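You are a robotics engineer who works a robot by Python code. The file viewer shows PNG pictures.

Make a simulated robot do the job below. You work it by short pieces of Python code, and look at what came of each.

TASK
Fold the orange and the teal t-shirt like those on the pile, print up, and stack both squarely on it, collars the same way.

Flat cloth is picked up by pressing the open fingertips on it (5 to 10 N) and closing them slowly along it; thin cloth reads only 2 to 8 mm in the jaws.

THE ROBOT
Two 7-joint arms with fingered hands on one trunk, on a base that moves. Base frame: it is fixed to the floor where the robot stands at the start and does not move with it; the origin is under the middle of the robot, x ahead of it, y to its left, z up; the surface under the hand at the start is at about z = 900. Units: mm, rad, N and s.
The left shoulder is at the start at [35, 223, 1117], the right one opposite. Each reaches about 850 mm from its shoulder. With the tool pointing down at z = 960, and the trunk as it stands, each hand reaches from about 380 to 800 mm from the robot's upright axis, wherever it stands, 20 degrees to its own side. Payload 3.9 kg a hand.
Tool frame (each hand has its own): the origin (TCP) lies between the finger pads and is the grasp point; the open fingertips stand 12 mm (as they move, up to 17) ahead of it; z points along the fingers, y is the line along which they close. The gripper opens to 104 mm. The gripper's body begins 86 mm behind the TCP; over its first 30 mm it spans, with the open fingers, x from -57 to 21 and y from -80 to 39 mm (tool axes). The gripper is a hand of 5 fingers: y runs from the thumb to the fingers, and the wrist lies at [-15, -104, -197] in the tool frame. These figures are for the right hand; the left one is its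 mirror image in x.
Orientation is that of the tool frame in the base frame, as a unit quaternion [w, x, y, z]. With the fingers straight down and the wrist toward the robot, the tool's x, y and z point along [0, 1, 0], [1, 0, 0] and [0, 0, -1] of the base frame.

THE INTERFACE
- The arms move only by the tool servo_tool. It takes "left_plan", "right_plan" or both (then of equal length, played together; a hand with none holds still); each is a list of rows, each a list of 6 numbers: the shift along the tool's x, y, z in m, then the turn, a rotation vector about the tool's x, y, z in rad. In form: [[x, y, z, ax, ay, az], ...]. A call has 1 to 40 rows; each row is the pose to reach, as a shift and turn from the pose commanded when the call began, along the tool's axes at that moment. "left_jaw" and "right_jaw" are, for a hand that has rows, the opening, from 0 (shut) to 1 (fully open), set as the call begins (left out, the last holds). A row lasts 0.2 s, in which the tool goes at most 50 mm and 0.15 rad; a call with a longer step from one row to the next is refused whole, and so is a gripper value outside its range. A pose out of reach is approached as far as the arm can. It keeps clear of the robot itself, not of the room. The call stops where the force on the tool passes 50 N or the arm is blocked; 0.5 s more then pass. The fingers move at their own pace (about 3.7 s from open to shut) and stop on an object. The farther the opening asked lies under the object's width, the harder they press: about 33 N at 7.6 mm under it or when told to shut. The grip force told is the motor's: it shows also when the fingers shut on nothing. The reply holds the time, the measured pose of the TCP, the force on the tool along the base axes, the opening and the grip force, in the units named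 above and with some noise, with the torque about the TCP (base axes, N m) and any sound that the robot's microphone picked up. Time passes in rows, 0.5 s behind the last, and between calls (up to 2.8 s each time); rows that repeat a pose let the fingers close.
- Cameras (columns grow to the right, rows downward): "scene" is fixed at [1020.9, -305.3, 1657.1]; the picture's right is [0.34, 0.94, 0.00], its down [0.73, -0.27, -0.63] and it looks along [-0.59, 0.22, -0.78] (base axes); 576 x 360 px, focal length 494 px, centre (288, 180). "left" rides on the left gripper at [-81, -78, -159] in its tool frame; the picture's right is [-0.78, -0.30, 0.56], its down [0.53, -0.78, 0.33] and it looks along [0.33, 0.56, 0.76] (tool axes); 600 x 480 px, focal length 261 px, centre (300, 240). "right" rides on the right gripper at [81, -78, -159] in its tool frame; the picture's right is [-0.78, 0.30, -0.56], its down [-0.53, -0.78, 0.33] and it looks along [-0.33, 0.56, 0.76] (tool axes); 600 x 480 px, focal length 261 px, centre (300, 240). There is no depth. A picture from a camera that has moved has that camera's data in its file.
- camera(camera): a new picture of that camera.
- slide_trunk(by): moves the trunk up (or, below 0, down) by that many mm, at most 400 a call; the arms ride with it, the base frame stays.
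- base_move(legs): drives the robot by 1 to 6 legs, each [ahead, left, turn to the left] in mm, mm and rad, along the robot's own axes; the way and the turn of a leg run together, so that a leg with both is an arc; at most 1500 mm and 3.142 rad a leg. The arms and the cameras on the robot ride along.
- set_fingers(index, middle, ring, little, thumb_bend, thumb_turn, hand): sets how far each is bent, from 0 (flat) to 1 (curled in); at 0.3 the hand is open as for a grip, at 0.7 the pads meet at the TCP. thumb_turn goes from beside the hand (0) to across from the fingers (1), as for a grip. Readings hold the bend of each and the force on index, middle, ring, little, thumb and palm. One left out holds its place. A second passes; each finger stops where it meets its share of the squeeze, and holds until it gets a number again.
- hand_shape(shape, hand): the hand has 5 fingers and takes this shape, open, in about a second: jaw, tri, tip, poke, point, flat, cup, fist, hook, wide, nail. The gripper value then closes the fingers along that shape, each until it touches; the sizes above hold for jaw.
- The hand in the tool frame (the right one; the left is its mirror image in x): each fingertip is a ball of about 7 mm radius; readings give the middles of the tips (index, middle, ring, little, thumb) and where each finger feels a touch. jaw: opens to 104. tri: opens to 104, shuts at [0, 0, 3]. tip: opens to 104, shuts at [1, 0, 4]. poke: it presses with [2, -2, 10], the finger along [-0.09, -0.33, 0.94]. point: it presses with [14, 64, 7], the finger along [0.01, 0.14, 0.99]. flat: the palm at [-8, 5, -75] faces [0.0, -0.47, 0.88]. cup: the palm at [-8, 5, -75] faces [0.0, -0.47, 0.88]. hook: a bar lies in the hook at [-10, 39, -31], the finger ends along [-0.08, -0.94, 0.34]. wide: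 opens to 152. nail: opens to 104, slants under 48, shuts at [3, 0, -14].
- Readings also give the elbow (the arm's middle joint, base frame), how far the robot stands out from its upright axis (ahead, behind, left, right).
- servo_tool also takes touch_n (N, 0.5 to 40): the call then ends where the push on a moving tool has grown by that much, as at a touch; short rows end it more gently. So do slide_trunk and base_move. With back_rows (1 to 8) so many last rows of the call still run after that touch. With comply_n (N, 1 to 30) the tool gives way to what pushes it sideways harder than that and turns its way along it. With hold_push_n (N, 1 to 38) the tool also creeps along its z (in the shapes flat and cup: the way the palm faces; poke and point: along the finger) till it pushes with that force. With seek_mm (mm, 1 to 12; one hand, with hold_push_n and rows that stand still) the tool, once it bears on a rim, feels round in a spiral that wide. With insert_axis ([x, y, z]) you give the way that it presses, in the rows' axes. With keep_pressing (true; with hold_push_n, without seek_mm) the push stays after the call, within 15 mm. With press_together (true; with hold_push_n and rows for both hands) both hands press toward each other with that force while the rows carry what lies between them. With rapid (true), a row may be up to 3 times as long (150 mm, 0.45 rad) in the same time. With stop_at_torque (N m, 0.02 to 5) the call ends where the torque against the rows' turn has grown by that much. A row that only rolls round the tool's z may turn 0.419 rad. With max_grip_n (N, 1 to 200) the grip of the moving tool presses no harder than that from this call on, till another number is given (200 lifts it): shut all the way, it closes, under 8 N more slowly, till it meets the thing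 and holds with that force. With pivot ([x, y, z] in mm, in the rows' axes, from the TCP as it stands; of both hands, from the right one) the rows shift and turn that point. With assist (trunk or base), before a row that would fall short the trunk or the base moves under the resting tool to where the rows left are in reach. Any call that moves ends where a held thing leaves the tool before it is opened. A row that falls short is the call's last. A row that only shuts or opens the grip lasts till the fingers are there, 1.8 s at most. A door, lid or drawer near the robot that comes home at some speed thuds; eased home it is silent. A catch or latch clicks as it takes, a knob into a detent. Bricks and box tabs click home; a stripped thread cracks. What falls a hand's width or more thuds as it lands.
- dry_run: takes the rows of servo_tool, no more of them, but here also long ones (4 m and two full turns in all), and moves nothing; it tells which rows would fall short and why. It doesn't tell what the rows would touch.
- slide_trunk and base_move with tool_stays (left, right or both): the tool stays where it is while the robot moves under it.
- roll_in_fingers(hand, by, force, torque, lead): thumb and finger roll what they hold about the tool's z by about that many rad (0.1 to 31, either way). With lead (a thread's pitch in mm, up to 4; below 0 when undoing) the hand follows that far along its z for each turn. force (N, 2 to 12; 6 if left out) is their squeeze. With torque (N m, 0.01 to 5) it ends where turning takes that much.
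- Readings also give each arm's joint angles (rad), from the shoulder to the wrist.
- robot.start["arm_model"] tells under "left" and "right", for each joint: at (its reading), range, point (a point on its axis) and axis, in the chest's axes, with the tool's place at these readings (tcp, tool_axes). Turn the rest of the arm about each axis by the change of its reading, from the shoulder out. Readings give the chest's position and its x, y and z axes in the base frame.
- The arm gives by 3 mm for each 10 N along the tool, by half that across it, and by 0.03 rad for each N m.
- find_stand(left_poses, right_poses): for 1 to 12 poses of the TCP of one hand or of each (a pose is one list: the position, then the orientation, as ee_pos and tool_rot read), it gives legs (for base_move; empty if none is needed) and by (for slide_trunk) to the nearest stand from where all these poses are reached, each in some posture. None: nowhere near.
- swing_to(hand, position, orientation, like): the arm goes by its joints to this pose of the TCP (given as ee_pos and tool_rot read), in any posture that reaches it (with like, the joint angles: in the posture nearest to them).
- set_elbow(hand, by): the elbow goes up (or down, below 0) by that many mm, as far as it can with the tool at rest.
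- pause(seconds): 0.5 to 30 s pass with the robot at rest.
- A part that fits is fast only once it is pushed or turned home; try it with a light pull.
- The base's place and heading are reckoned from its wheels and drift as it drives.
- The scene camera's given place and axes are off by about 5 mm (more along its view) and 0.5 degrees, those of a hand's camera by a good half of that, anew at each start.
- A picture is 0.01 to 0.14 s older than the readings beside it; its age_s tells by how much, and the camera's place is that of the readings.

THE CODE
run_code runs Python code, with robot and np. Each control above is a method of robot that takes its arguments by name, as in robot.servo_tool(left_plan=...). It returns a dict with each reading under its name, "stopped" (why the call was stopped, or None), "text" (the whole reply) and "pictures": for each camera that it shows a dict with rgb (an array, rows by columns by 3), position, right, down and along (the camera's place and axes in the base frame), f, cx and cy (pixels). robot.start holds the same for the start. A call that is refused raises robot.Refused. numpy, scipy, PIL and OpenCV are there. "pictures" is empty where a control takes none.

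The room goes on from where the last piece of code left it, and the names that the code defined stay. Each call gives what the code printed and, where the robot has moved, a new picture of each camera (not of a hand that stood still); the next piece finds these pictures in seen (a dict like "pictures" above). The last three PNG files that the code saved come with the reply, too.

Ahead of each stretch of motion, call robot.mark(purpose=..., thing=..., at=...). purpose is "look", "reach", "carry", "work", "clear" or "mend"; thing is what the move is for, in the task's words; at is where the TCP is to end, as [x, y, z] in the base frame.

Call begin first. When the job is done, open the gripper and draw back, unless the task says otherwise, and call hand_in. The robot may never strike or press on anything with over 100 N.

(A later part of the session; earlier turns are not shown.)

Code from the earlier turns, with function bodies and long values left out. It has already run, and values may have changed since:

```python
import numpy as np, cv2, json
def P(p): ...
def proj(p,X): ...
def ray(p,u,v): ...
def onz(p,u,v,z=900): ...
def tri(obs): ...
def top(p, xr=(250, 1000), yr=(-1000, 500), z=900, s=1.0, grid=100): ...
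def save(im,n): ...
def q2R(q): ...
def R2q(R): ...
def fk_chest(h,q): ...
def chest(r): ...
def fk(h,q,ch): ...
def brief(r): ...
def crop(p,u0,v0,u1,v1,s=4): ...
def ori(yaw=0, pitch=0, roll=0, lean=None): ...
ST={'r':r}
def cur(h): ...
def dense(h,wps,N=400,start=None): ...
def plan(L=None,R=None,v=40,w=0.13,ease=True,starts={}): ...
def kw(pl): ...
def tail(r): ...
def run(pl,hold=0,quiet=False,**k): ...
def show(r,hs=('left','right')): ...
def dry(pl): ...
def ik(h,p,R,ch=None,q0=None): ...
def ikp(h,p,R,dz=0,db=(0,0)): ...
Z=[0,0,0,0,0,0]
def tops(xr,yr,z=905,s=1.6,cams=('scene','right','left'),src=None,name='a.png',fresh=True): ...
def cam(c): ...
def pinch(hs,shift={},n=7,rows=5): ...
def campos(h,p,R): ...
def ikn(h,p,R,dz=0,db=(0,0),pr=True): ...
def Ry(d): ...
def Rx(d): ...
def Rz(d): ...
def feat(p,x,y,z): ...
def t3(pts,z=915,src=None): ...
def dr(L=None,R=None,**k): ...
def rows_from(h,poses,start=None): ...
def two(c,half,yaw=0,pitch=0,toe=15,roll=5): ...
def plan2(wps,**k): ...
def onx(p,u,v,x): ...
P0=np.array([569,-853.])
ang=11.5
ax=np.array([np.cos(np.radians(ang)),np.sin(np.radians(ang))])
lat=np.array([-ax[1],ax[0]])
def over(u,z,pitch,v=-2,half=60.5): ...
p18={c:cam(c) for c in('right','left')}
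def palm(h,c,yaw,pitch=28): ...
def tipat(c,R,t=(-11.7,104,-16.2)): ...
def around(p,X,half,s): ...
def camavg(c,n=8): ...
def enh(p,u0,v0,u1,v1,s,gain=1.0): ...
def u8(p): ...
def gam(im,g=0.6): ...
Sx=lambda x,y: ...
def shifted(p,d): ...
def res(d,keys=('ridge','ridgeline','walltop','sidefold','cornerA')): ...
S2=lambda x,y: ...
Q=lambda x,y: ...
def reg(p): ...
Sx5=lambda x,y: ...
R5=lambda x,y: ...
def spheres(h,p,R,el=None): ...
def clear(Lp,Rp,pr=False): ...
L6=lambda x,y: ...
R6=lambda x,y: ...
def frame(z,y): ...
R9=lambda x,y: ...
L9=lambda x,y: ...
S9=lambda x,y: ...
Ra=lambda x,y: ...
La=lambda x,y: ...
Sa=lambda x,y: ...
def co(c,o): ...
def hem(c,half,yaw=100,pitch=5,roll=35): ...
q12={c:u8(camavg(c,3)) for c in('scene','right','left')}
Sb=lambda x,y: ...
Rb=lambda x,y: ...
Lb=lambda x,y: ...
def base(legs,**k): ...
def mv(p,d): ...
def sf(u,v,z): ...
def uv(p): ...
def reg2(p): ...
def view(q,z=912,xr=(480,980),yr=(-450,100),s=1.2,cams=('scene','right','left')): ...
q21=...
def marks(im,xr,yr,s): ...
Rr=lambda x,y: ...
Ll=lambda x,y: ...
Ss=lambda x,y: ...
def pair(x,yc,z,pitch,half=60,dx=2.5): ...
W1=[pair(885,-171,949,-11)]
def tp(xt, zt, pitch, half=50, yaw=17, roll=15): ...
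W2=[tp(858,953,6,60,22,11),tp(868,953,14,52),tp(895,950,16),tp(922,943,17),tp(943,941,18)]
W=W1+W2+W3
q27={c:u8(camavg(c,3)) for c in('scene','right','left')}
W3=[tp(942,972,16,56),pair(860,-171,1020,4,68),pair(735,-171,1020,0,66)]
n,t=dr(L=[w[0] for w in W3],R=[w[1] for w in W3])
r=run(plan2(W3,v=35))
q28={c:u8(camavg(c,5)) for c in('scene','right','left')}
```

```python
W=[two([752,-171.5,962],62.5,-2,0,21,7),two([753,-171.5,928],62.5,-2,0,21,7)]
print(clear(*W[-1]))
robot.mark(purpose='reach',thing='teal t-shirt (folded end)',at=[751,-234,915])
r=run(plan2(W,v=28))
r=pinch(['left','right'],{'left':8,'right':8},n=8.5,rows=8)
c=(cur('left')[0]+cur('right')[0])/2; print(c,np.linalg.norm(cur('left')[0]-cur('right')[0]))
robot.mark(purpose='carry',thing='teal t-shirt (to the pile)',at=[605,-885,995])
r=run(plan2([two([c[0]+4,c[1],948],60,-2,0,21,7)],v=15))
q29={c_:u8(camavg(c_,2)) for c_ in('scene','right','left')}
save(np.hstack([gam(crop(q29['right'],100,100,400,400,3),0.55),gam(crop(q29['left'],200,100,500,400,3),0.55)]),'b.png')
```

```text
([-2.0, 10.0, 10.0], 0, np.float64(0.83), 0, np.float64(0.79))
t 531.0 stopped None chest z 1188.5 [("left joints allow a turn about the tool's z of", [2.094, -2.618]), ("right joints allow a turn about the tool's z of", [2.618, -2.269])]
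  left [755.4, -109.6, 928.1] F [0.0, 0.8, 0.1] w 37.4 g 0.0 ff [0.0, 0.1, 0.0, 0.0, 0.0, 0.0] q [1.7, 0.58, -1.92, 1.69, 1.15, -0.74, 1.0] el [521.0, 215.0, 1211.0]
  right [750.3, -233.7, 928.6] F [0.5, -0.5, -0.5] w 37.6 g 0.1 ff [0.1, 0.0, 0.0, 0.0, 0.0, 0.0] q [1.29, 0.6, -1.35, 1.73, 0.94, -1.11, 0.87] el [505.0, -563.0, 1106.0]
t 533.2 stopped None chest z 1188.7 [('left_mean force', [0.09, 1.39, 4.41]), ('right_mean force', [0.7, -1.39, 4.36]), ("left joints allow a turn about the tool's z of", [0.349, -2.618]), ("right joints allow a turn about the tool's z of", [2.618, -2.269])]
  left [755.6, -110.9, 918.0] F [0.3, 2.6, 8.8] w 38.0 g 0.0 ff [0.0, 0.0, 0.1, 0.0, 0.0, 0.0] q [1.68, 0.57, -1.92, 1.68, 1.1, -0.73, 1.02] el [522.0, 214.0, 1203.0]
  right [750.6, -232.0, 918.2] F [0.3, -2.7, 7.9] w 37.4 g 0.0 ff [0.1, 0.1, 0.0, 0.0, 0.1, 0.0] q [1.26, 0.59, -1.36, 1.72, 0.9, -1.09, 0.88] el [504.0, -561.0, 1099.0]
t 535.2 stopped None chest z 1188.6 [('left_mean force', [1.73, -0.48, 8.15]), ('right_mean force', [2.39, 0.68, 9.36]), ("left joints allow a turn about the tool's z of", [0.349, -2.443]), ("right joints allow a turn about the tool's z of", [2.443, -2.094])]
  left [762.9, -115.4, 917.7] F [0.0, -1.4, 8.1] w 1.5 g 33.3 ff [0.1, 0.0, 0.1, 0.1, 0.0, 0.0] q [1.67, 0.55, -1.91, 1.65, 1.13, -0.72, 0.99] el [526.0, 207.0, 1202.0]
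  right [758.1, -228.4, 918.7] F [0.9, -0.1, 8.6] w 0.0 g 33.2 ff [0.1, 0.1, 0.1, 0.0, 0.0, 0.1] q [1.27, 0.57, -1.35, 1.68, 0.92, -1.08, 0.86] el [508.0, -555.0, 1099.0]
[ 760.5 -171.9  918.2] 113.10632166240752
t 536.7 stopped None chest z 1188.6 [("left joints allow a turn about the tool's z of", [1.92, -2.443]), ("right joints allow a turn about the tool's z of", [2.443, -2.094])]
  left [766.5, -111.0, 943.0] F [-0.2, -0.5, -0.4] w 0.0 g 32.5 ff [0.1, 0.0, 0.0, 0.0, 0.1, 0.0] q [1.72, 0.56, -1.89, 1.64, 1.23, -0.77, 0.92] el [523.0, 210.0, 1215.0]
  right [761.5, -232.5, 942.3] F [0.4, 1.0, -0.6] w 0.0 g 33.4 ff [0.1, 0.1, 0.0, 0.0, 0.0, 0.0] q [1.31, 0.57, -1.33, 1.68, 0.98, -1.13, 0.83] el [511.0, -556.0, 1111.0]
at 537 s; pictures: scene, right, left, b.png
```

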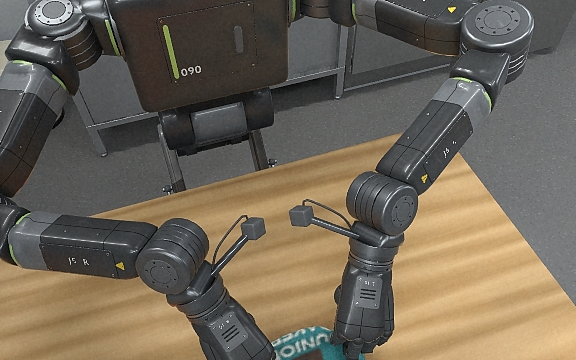

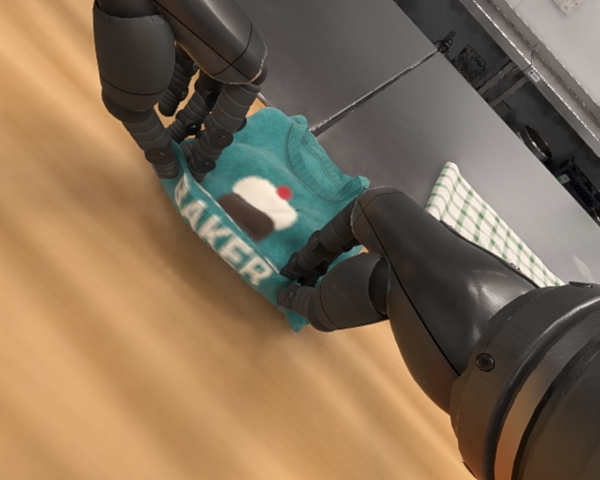

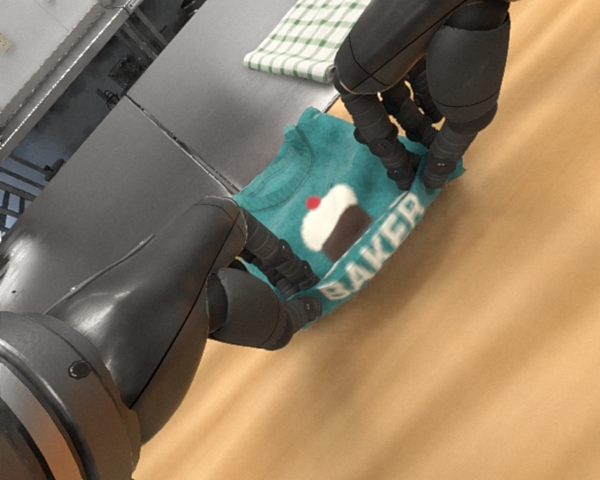

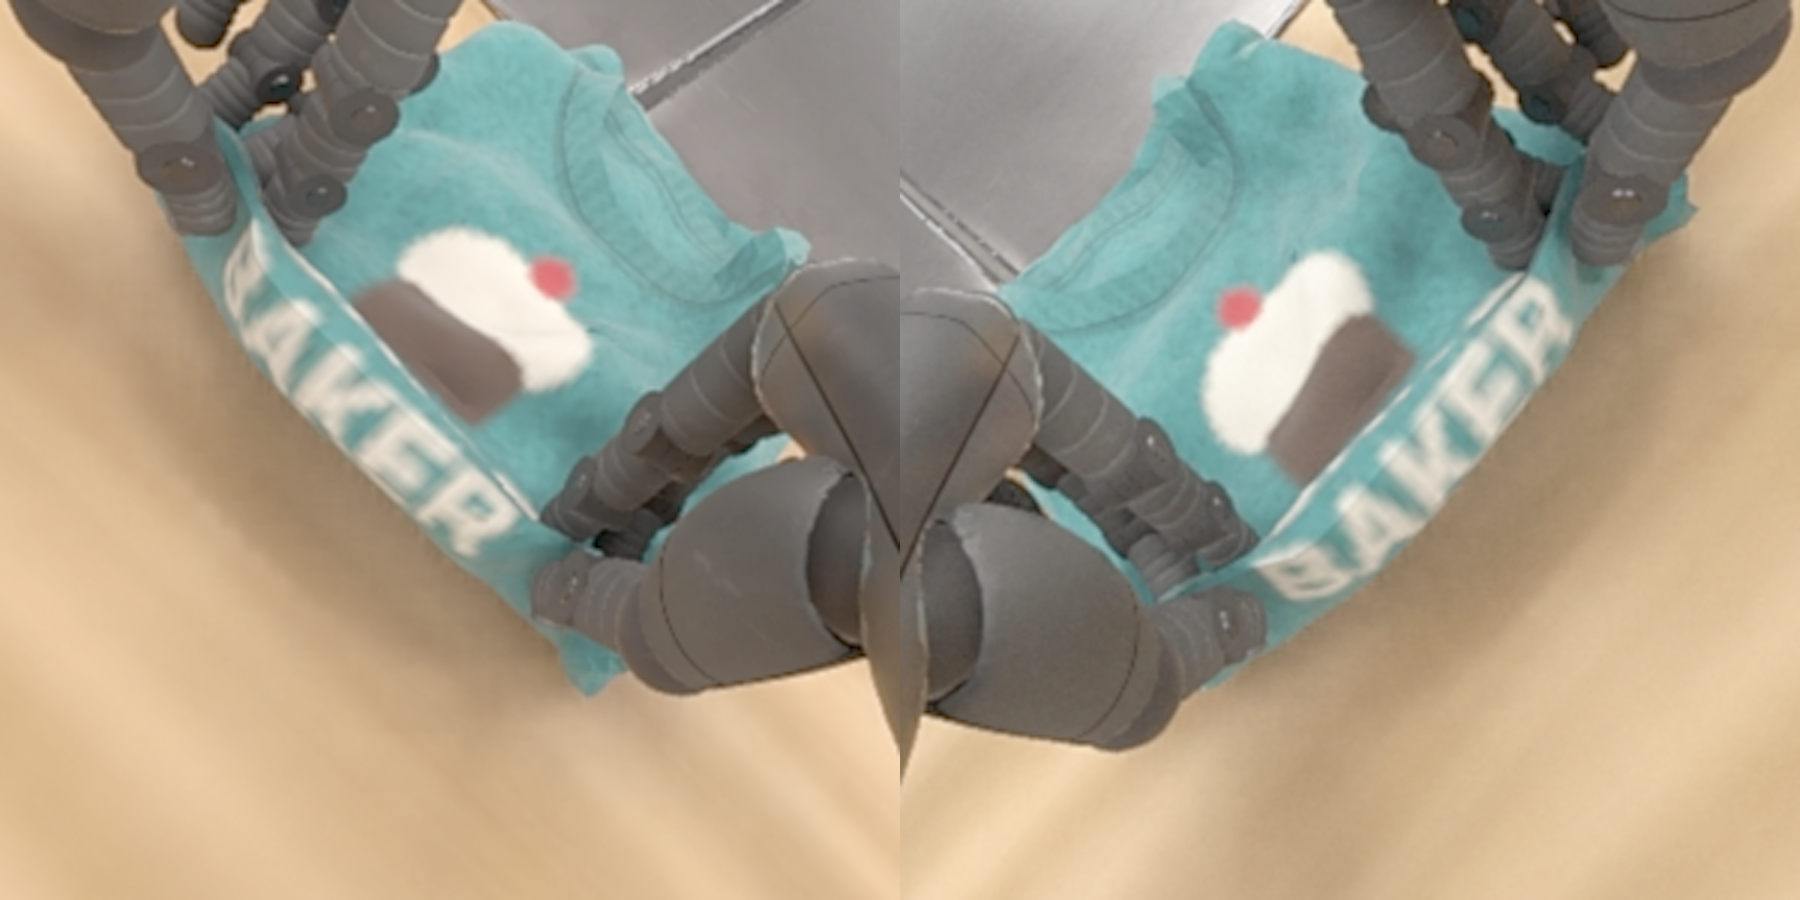

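```python
show(ST['r']); print(ST['r']['robot x, y, heading'])
q30={c_:cam(c_) for c_ in('right','left')}
for c_ in q30: print(c_,np.round(q30[c_]['position']),np.round(q29[c_]['position']),float(np.abs(q30[c_]['rgb'].astype(float)-q29[c_]['rgb']).mean()))
WL=[two([785,-172,1010],59.5,-2,4,21,7),two([825,-174,1100],59.5,-1,4,21,7),two([838,-180,1165],59.5,0,2,21,7),two([830,-195,1228],59.5,2,0,21,7)]
print(dr(L=[w[0] for w in WL],R=[w[1] for w in WL]))
print([clear(*w) for w in WL])
save(np.hstack([gam(crop(q30['right'],100,100,400,400,3),0.55),gam(crop(q30['left'],200,100,500,400,3),0.55)]),'b.png')
# the pile as the left camera saw it from afar, in the present frame
save(gam(np.hstack([top(q21['left'],xr=(520,900),yr=(-1000,-660),z=905,s=2.2,grid=50),top(q12['left'],xr=(520,900),yr=(-1000,-660),z=905,s=2.2,grid=50)]),0.7),'a.png')
```

```text
t 536.7 stopped None chest z 1188.6 [("left joints allow a turn about the tool's z of", [1.92, -2.443]), ("right joints allow a turn about the tool's z of", [2.443, -2.094])]
  left [766.5, -111.0, 943.0] F [-0.2, -0.5, -0.4] w 0.0 g 32.5 ff [0.1, 0.0, 0.0, 0.0, 0.1, 0.0] q [1.72, 0.56, -1.89, 1.64, 1.23, -0.77, 0.92] el [523.0, 210.0, 1215.0]
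  right [761.5, -232.5, 942.3] F [0.4, 1.0, -0.6] w 0.0 g 33.4 ff [0.1, 0.1, 0.0, 0.0, 0.0, 0.0] q [1.31, 0.57, -1.33, 1.68, 0.98, -1.13, 0.83] el [511.0, -556.0, 1111.0]
[214.4, -174.6, -0.005]
right [ 669. -201. 1111.] [ 669. -201. 1111.] 8.530951388888889
left [ 673. -137. 1111.] [ 673. -137. 1111.] 2.446556712962963
(8, ['every row is in reach'])
[([-8.0, 10.0, 10.0], 0, np.float64(0.89), 0, np.float64(0.85)), ([-8.0, 10.0, 10.0], 0, np.float64(0.84), 0, np.float64(0.84)), ([-8.0, 10.0, 10.0], 0, np.float64(0.75), 0, np.float64(0.75)), ([-8.0, 10.0, 10.0], 0, np.float64(0.65), 0, np.float64(0.64))]
at 537 s; pictures: scene, b.png, a.png
```

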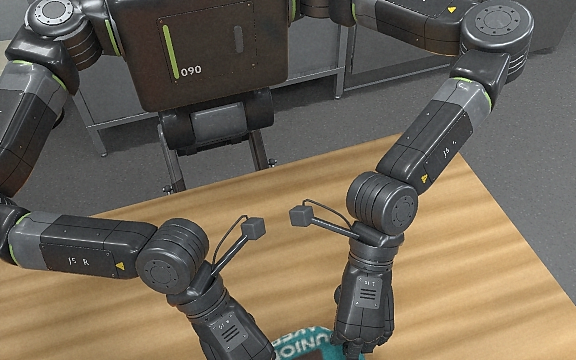

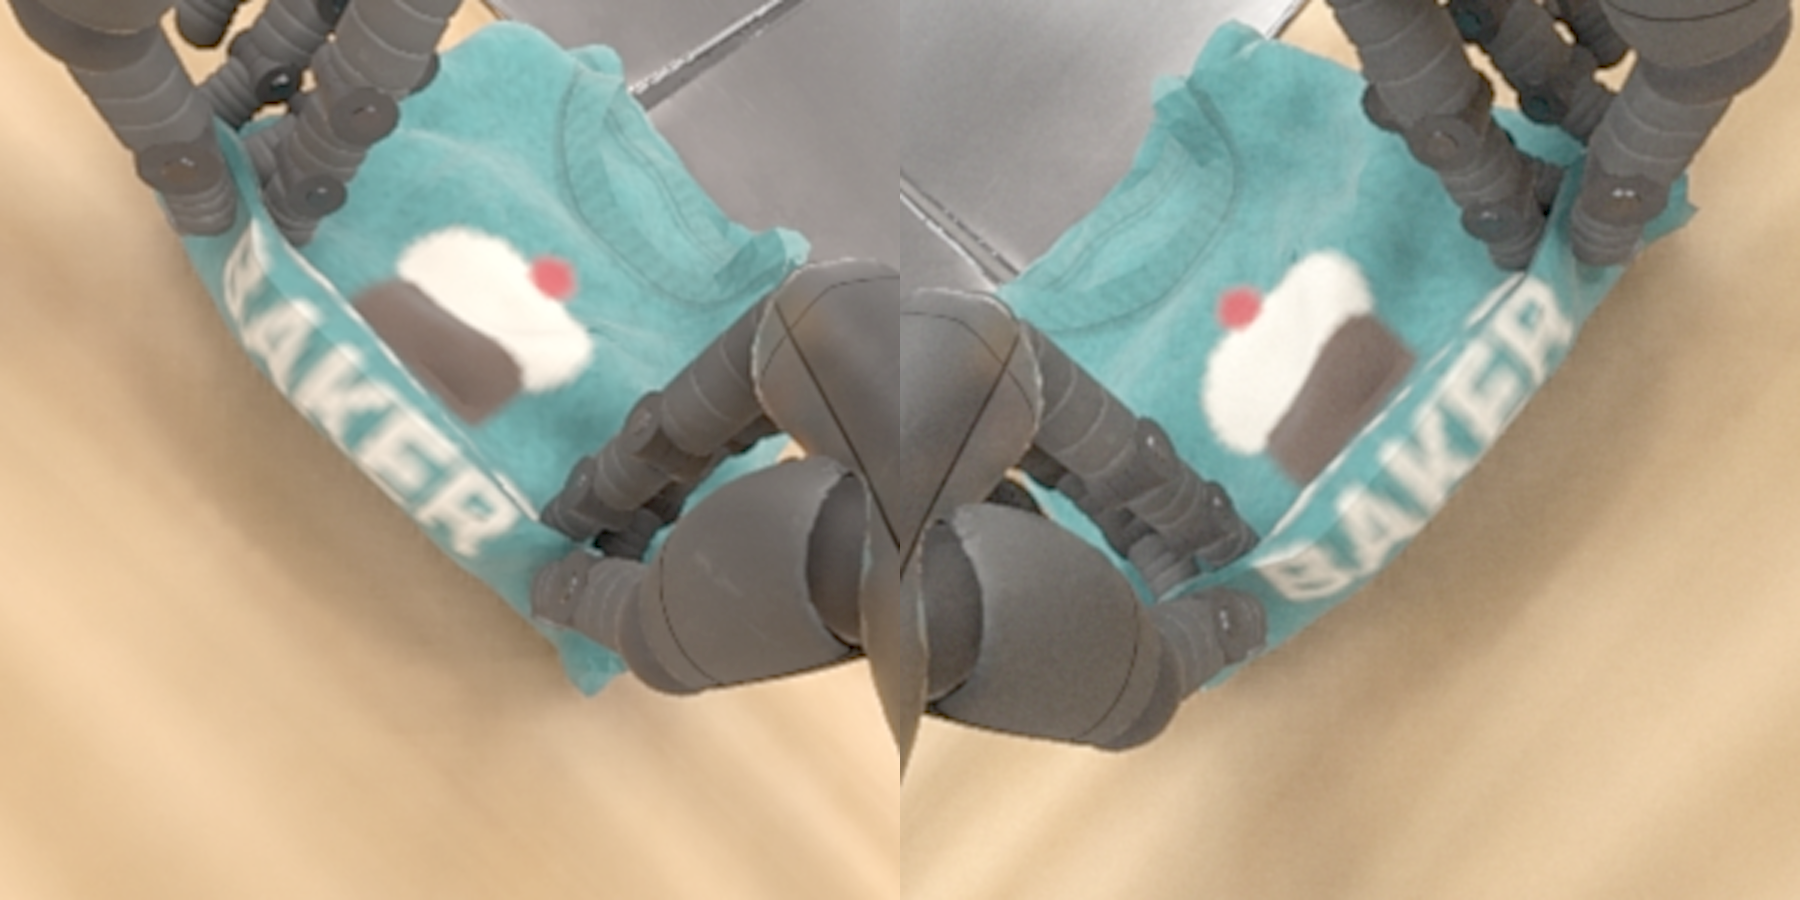

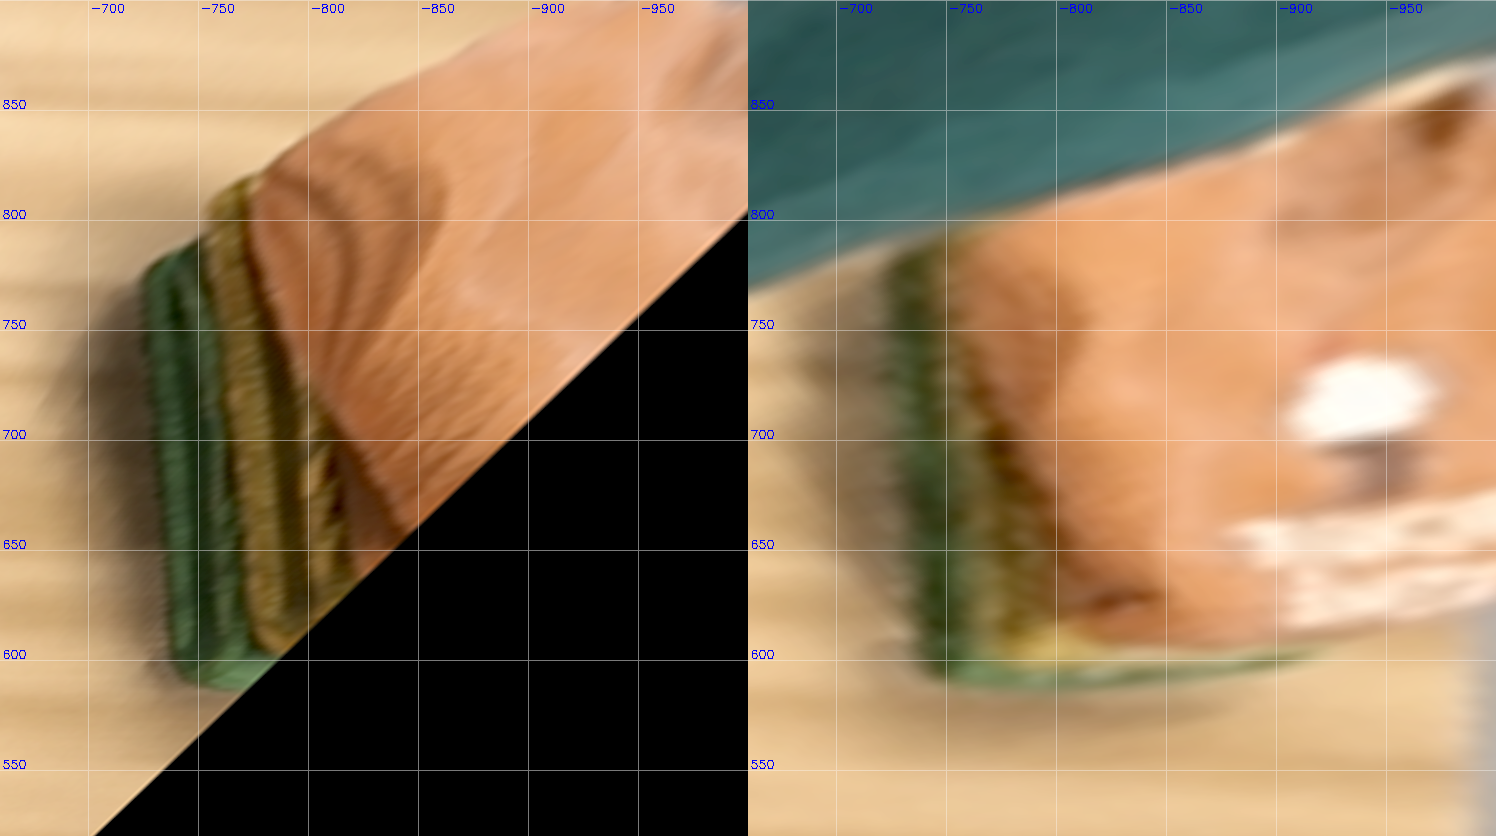

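```python
robot.mark(purpose='carry',thing='teal t-shirt (to the pile)',at=[608,-885,995])
r=run(plan2(WL,v=26))
if not r['stopped'] and min(r['left_gripper_force'],r['right_gripper_force'])>10:
    q30={c_:u8(camavg(c_,1)) for c_ in('scene','right','left')}
    save(gam(np.hstack([q30['right']['rgb'],q30['left']['rgb'],np.pad(q30['scene']['rgb'],((0,120),(0,0),(0,0)))]),0.6),'a.png')
    r=base([[-104,-594,0.005]])
    q31={c_:u8(camavg(c_,5)) for c_ in('right','left')}
    save(gam(np.hstack([cv2.resize(q31[c_]['rgb'],None,fx=1.6,fy=1.6,interpolation=cv2.INTER_CUBIC) for c_ in('right','left')]),0.6),'b.png')
```

```text
t 540.4 stopped None chest z 1188.8 [("left joints allow a turn about the tool's z of", [0.873, -1.222]), ("right joints allow a turn about the tool's z of", [1.396, -0.873])]
  left [828.0, -136.9, 1227.8] F [-0.2, 1.0, -0.3] w 0.0 g 32.8 ff [0.0, 0.1, 0.1, 0.0, 0.0, 0.2] q [2.08, 0.29, -1.65, 1.04, 1.74, -1.22, 0.51] el [522.0, 125.0, 1334.0]
  right [832.1, -254.4, 1228.1] F [0.8, -0.2, -1.2] w 0.0 g 33.4 ff [0.1, 0.1, 0.1, 0.1, 0.0, 0.0] q [1.82, 0.33, -1.1, 1.04, 1.37, -1.49, 0.34] el [542.0, -485.0, 1264.0]
base [121.1, -777.4, 0.026] None
t 545.7 stopped None chest z 1188.8 []
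  left [728.4, -727.6, 1227.7] F [-0.1, 0.6, -0.2] w 0.0 g 33.0 ff [0.1, 0.1, 0.0, 0.0, 0.0, 0.0] q [2.08, 0.29, -1.65, 1.04, 1.74, -1.22, 0.51] el [416.0, -472.0, 1334.0]
  right [735.7, -845.1, 1227.9] F [0.3, 0.0, -0.8] w 0.0 g 32.5 ff [0.1, 0.0, 0.0, 0.1, 0.0, 0.0] q [1.82, 0.33, -1.1, 1.04, 1.37, -1.49, 0.34] el [451.0, -1082.0, 1264.0]
at 547 s; pictures: scene, right, left, a.png, b.png
```

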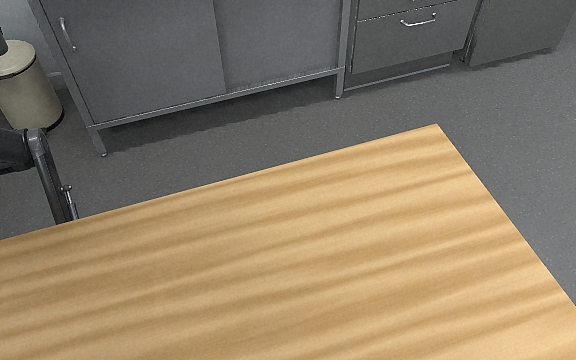

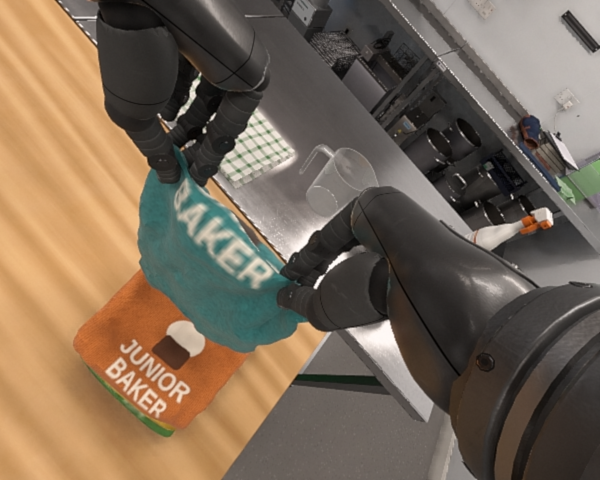

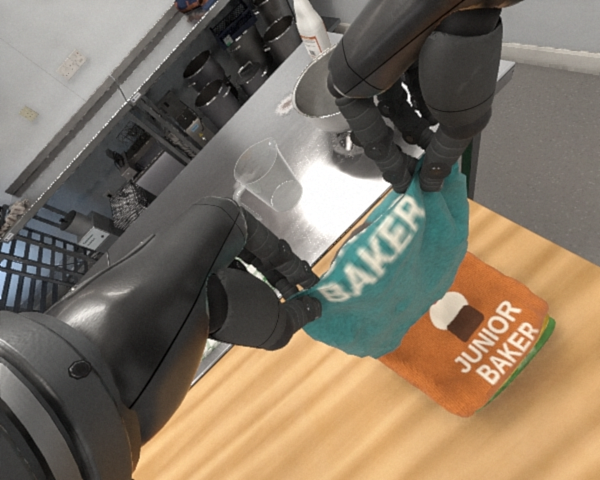

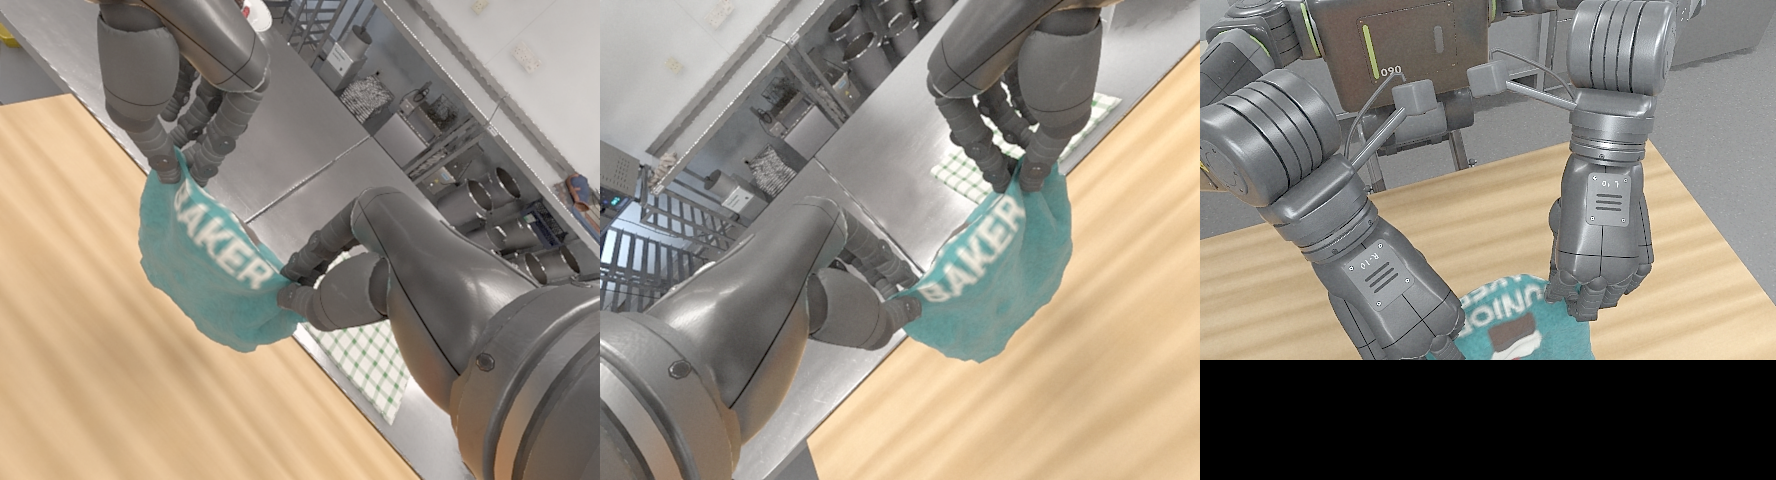

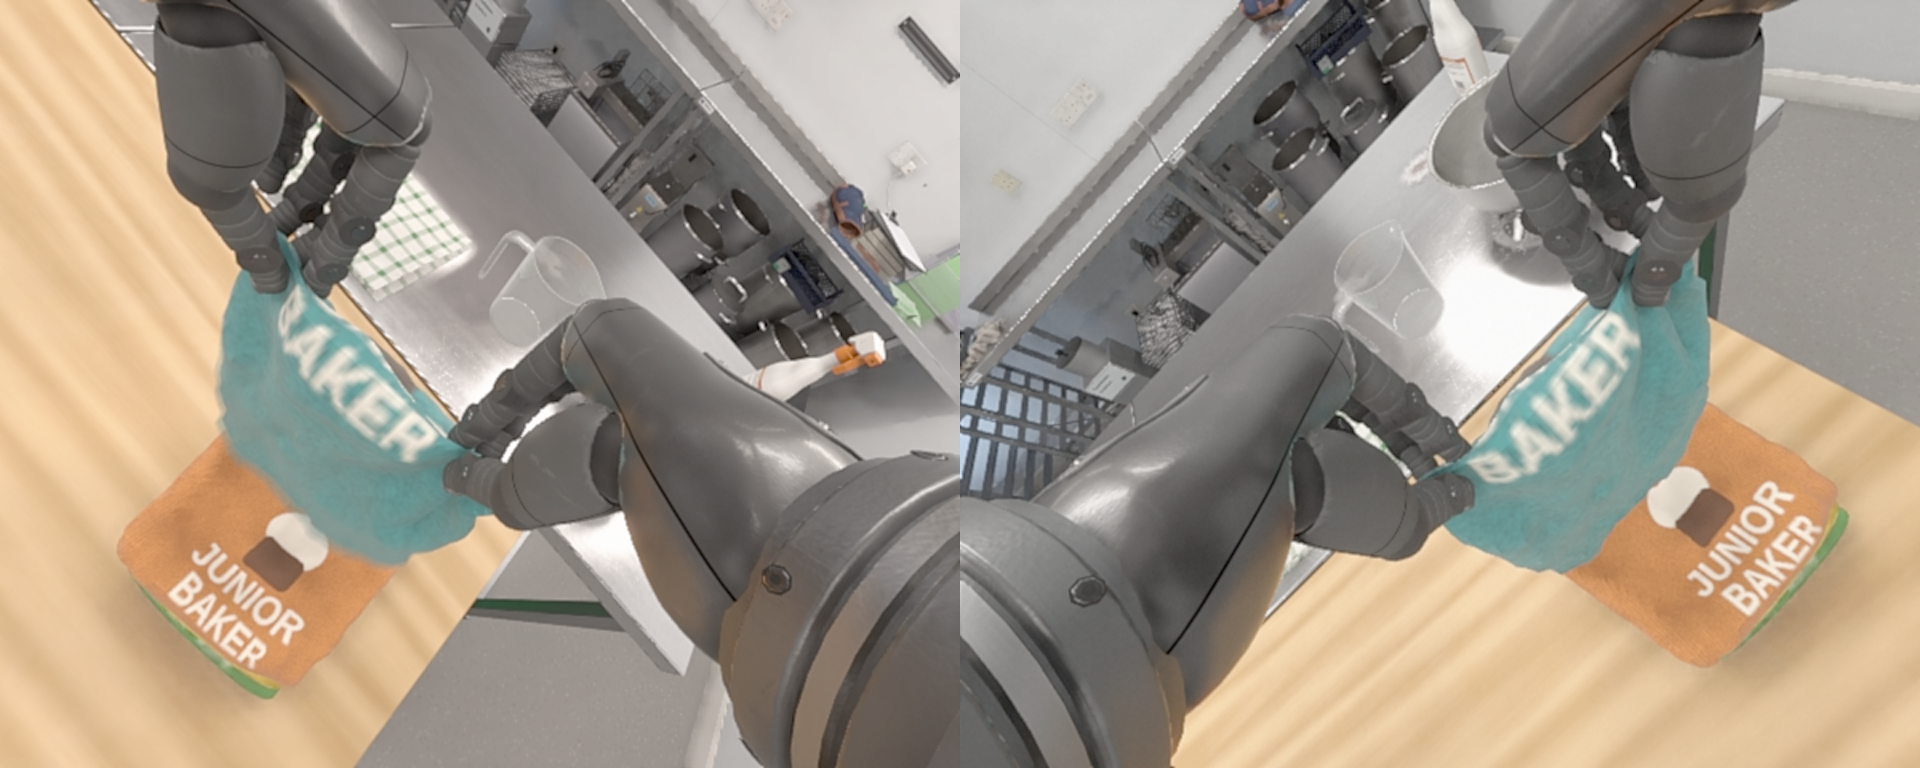

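```python
q31={c_:u8(camavg(c_,8)) for c_ in('right','left')}
xr,yr=(560,840),(-960,-690)
def tv(p,z,s=3.2,xr=xr,yr=yr): return gam(top(p,xr=xr,yr=yr,z=z,s=s,grid=25),0.7)
save(np.hstack([tv(q31[c_],955) for c_ in('left','right')]),'a.png')
save(np.hstack([tv(q31[c_],912) for c_ in('left','right')]),'b.png')
# the same pile after the orange shirt was laid (older odometry frame), for its far end
save(np.hstack([tv(p18[c_],950) for c_ in('left','right')]),'c.png')
print(P0,ang,ax,lat)
```

```text
[ 569. -853.] 11.5 [0.9799247  0.19936793] [-0.19936793  0.9799247 ]
at 547 s; pictures: a.png, b.png, c.png
```

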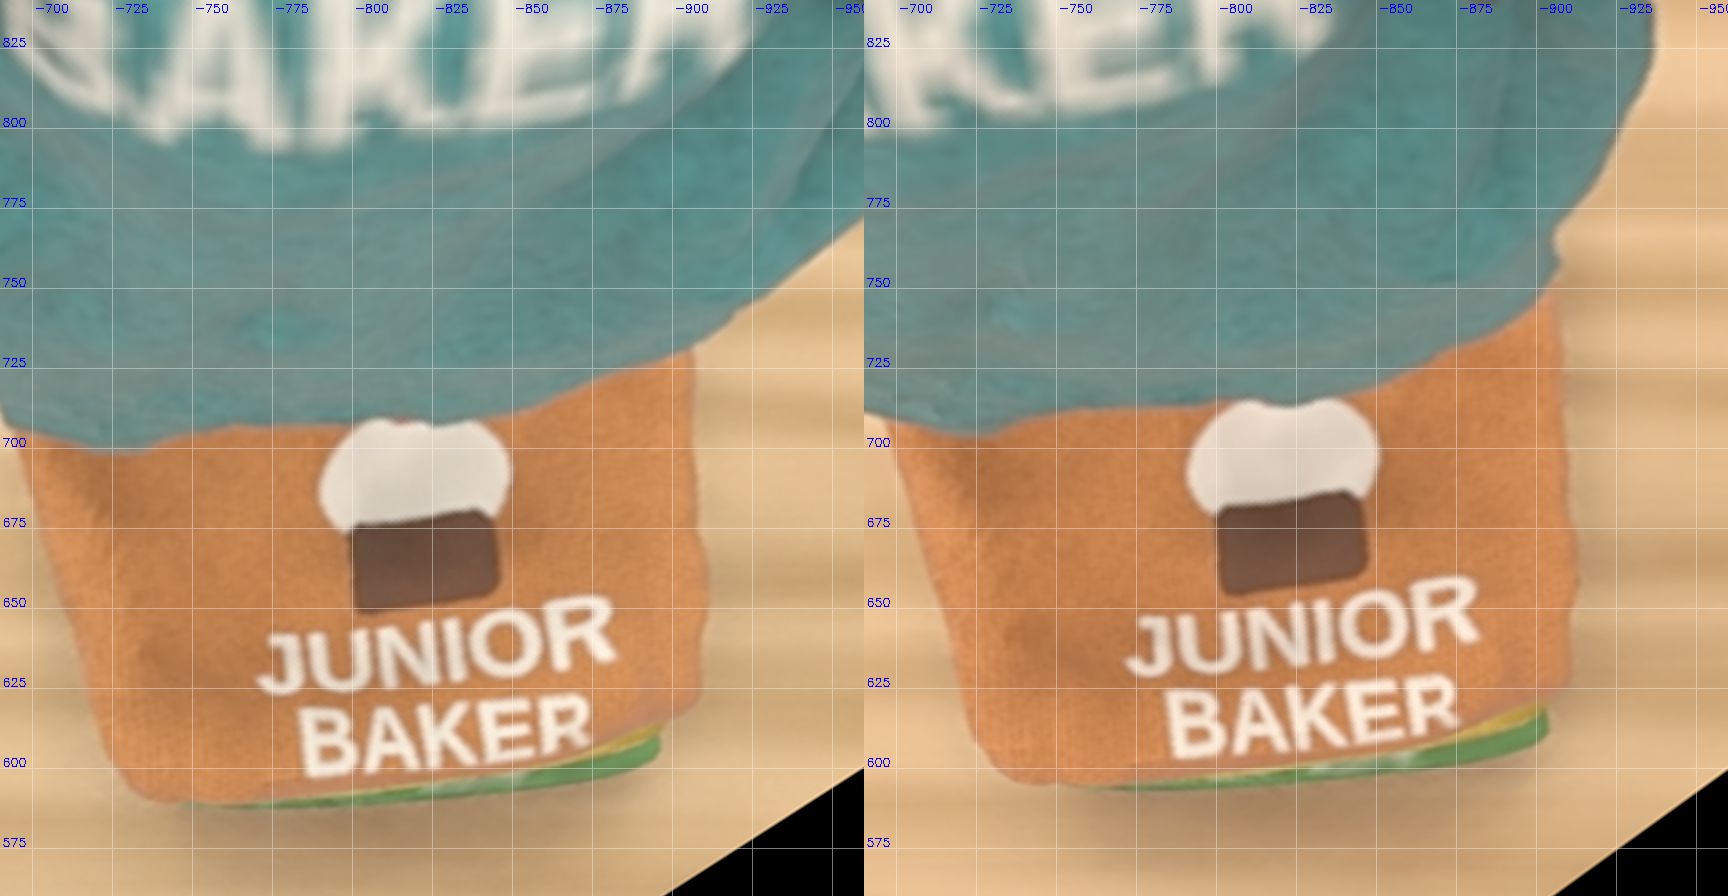

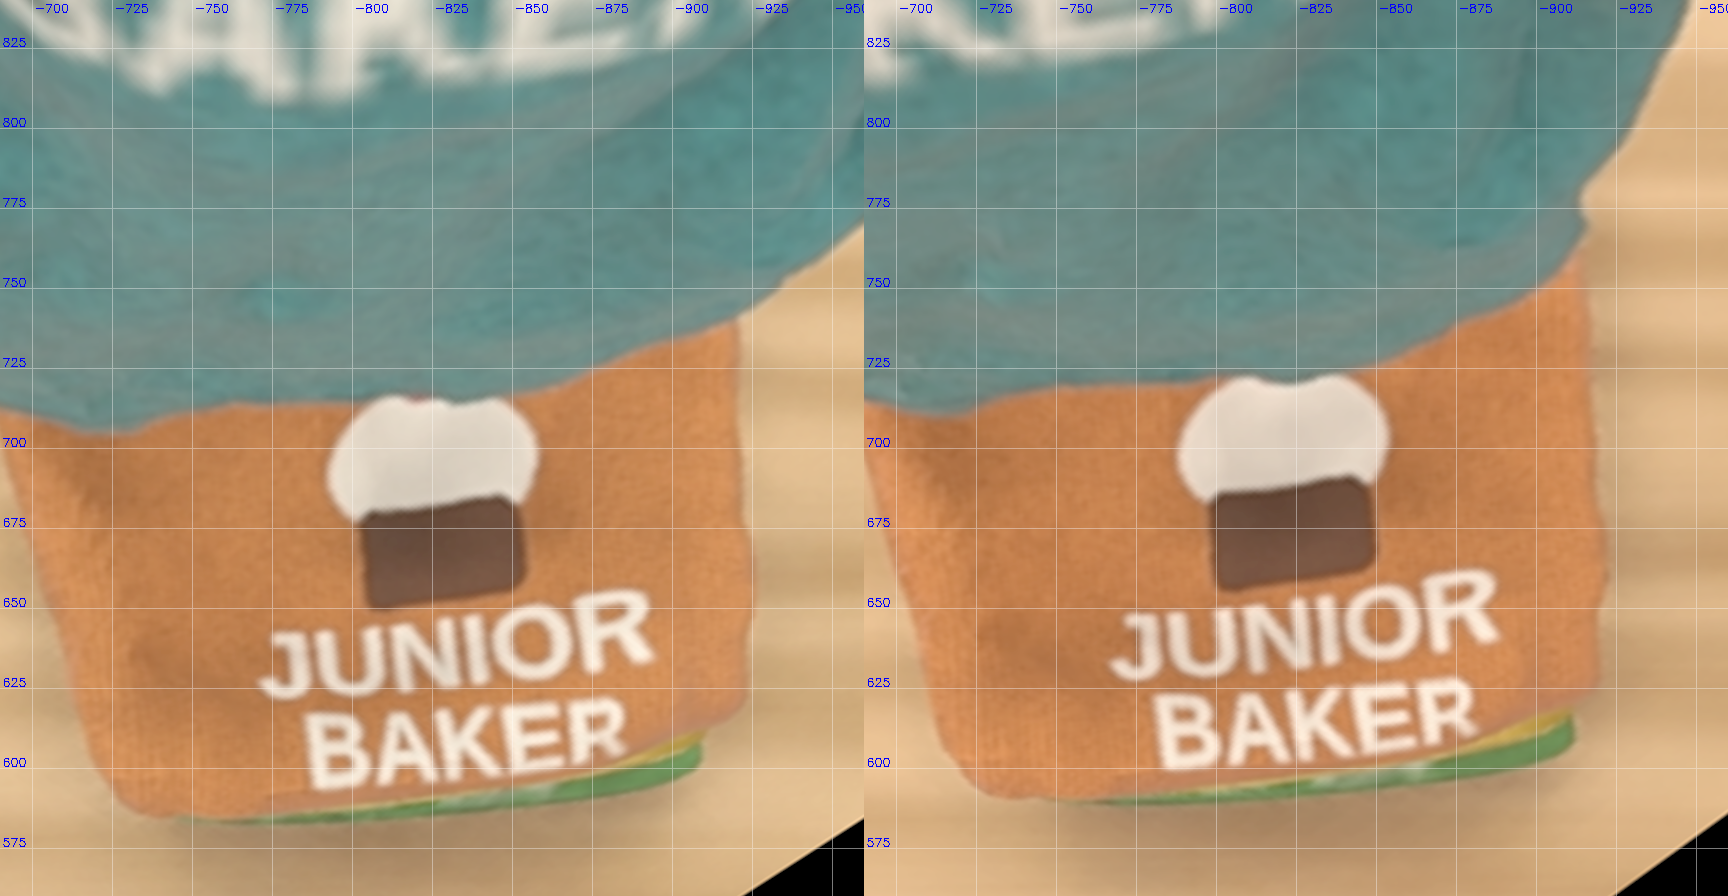

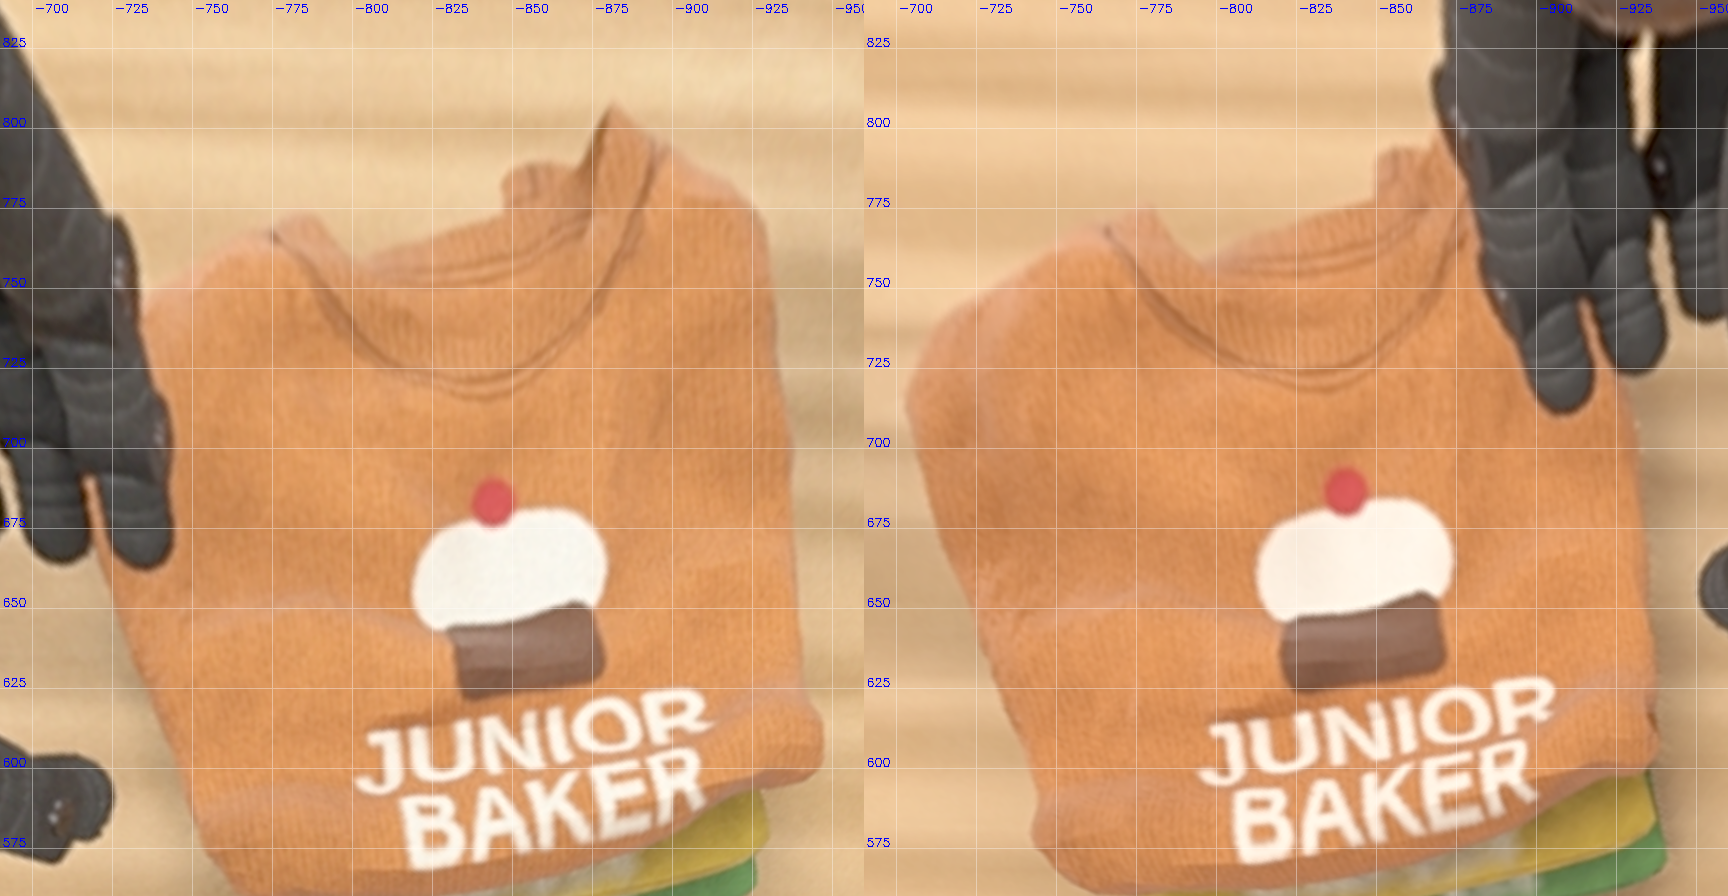

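```python
P0=np.array([591,-823.]); ang=5.2; ax=np.array([np.cos(np.radians(ang)),np.sin(np.radians(ang))]); lat=np.array([-ax[1],ax[0]])
def ov(u,z,pitch,v=2,half=59.5): return two([*(P0+u*ax+v*lat),z],half,ang+0.5,pitch,21,7)
WA=[ov(215,1228,12),ov(228,1210,16),ov(220,1188,16)]
WB=[ov(174,1150,16),ov(106,1076,12),ov(28,997,4)]
n,t=dr(L=[w[0] for w in WA+WB],R=[w[1] for w in WA+WB]); print(n,t)
if all('short' not in x for x in t):
    robot.mark(purpose='carry',thing='teal t-shirt (onto the pile)',at=WB[-1][1][0].round().tolist())
    r=run(plan2(WA,v=20))
    q32={c_:u8(camavg(c_,4)) for c_ in('right','left')}
    save(gam(np.hstack([cv2.resize(q32[c_]['rgb'],None,fx=1.6,fy=1.6,interpolation=cv2.INTER_CUBIC) for c_ in('right','left')]),0.6),'b.png')
    save(np.hstack([tv(q32[c_],966,xr=(600,880)) for c_ in('left','right')]),'a.png')
```

```text
10 ['every row is in reach']
t 548.9 stopped None chest z 1188.8 [("left joints allow a turn about the tool's z of", [0.873, -1.222]), ("right joints allow a turn about the tool's z of", [1.571, -0.698])]
  left [803.6, -741.2, 1188.3] F [0.2, 0.4, 0.0] w 0.0 g 32.8 ff [0.0, 0.0, 0.1, 0.1, 0.0, 0.1] q [2.0, 0.24, -1.76, 1.04, 1.48, -0.9, 0.62] el [430.0, -487.0, 1310.0]
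  right [815.5, -859.9, 1187.4] F [0.4, 0.4, -0.5] w 0.0 g 32.5 ff [0.0, 0.0, 0.0, 0.0, 0.0, 0.0] q [1.68, 0.36, -1.09, 1.01, 1.23, -1.14, 0.16] el [456.0, -1092.0, 1221.0]
at 551 s; pictures: scene, right, left, b.png, a.png
```

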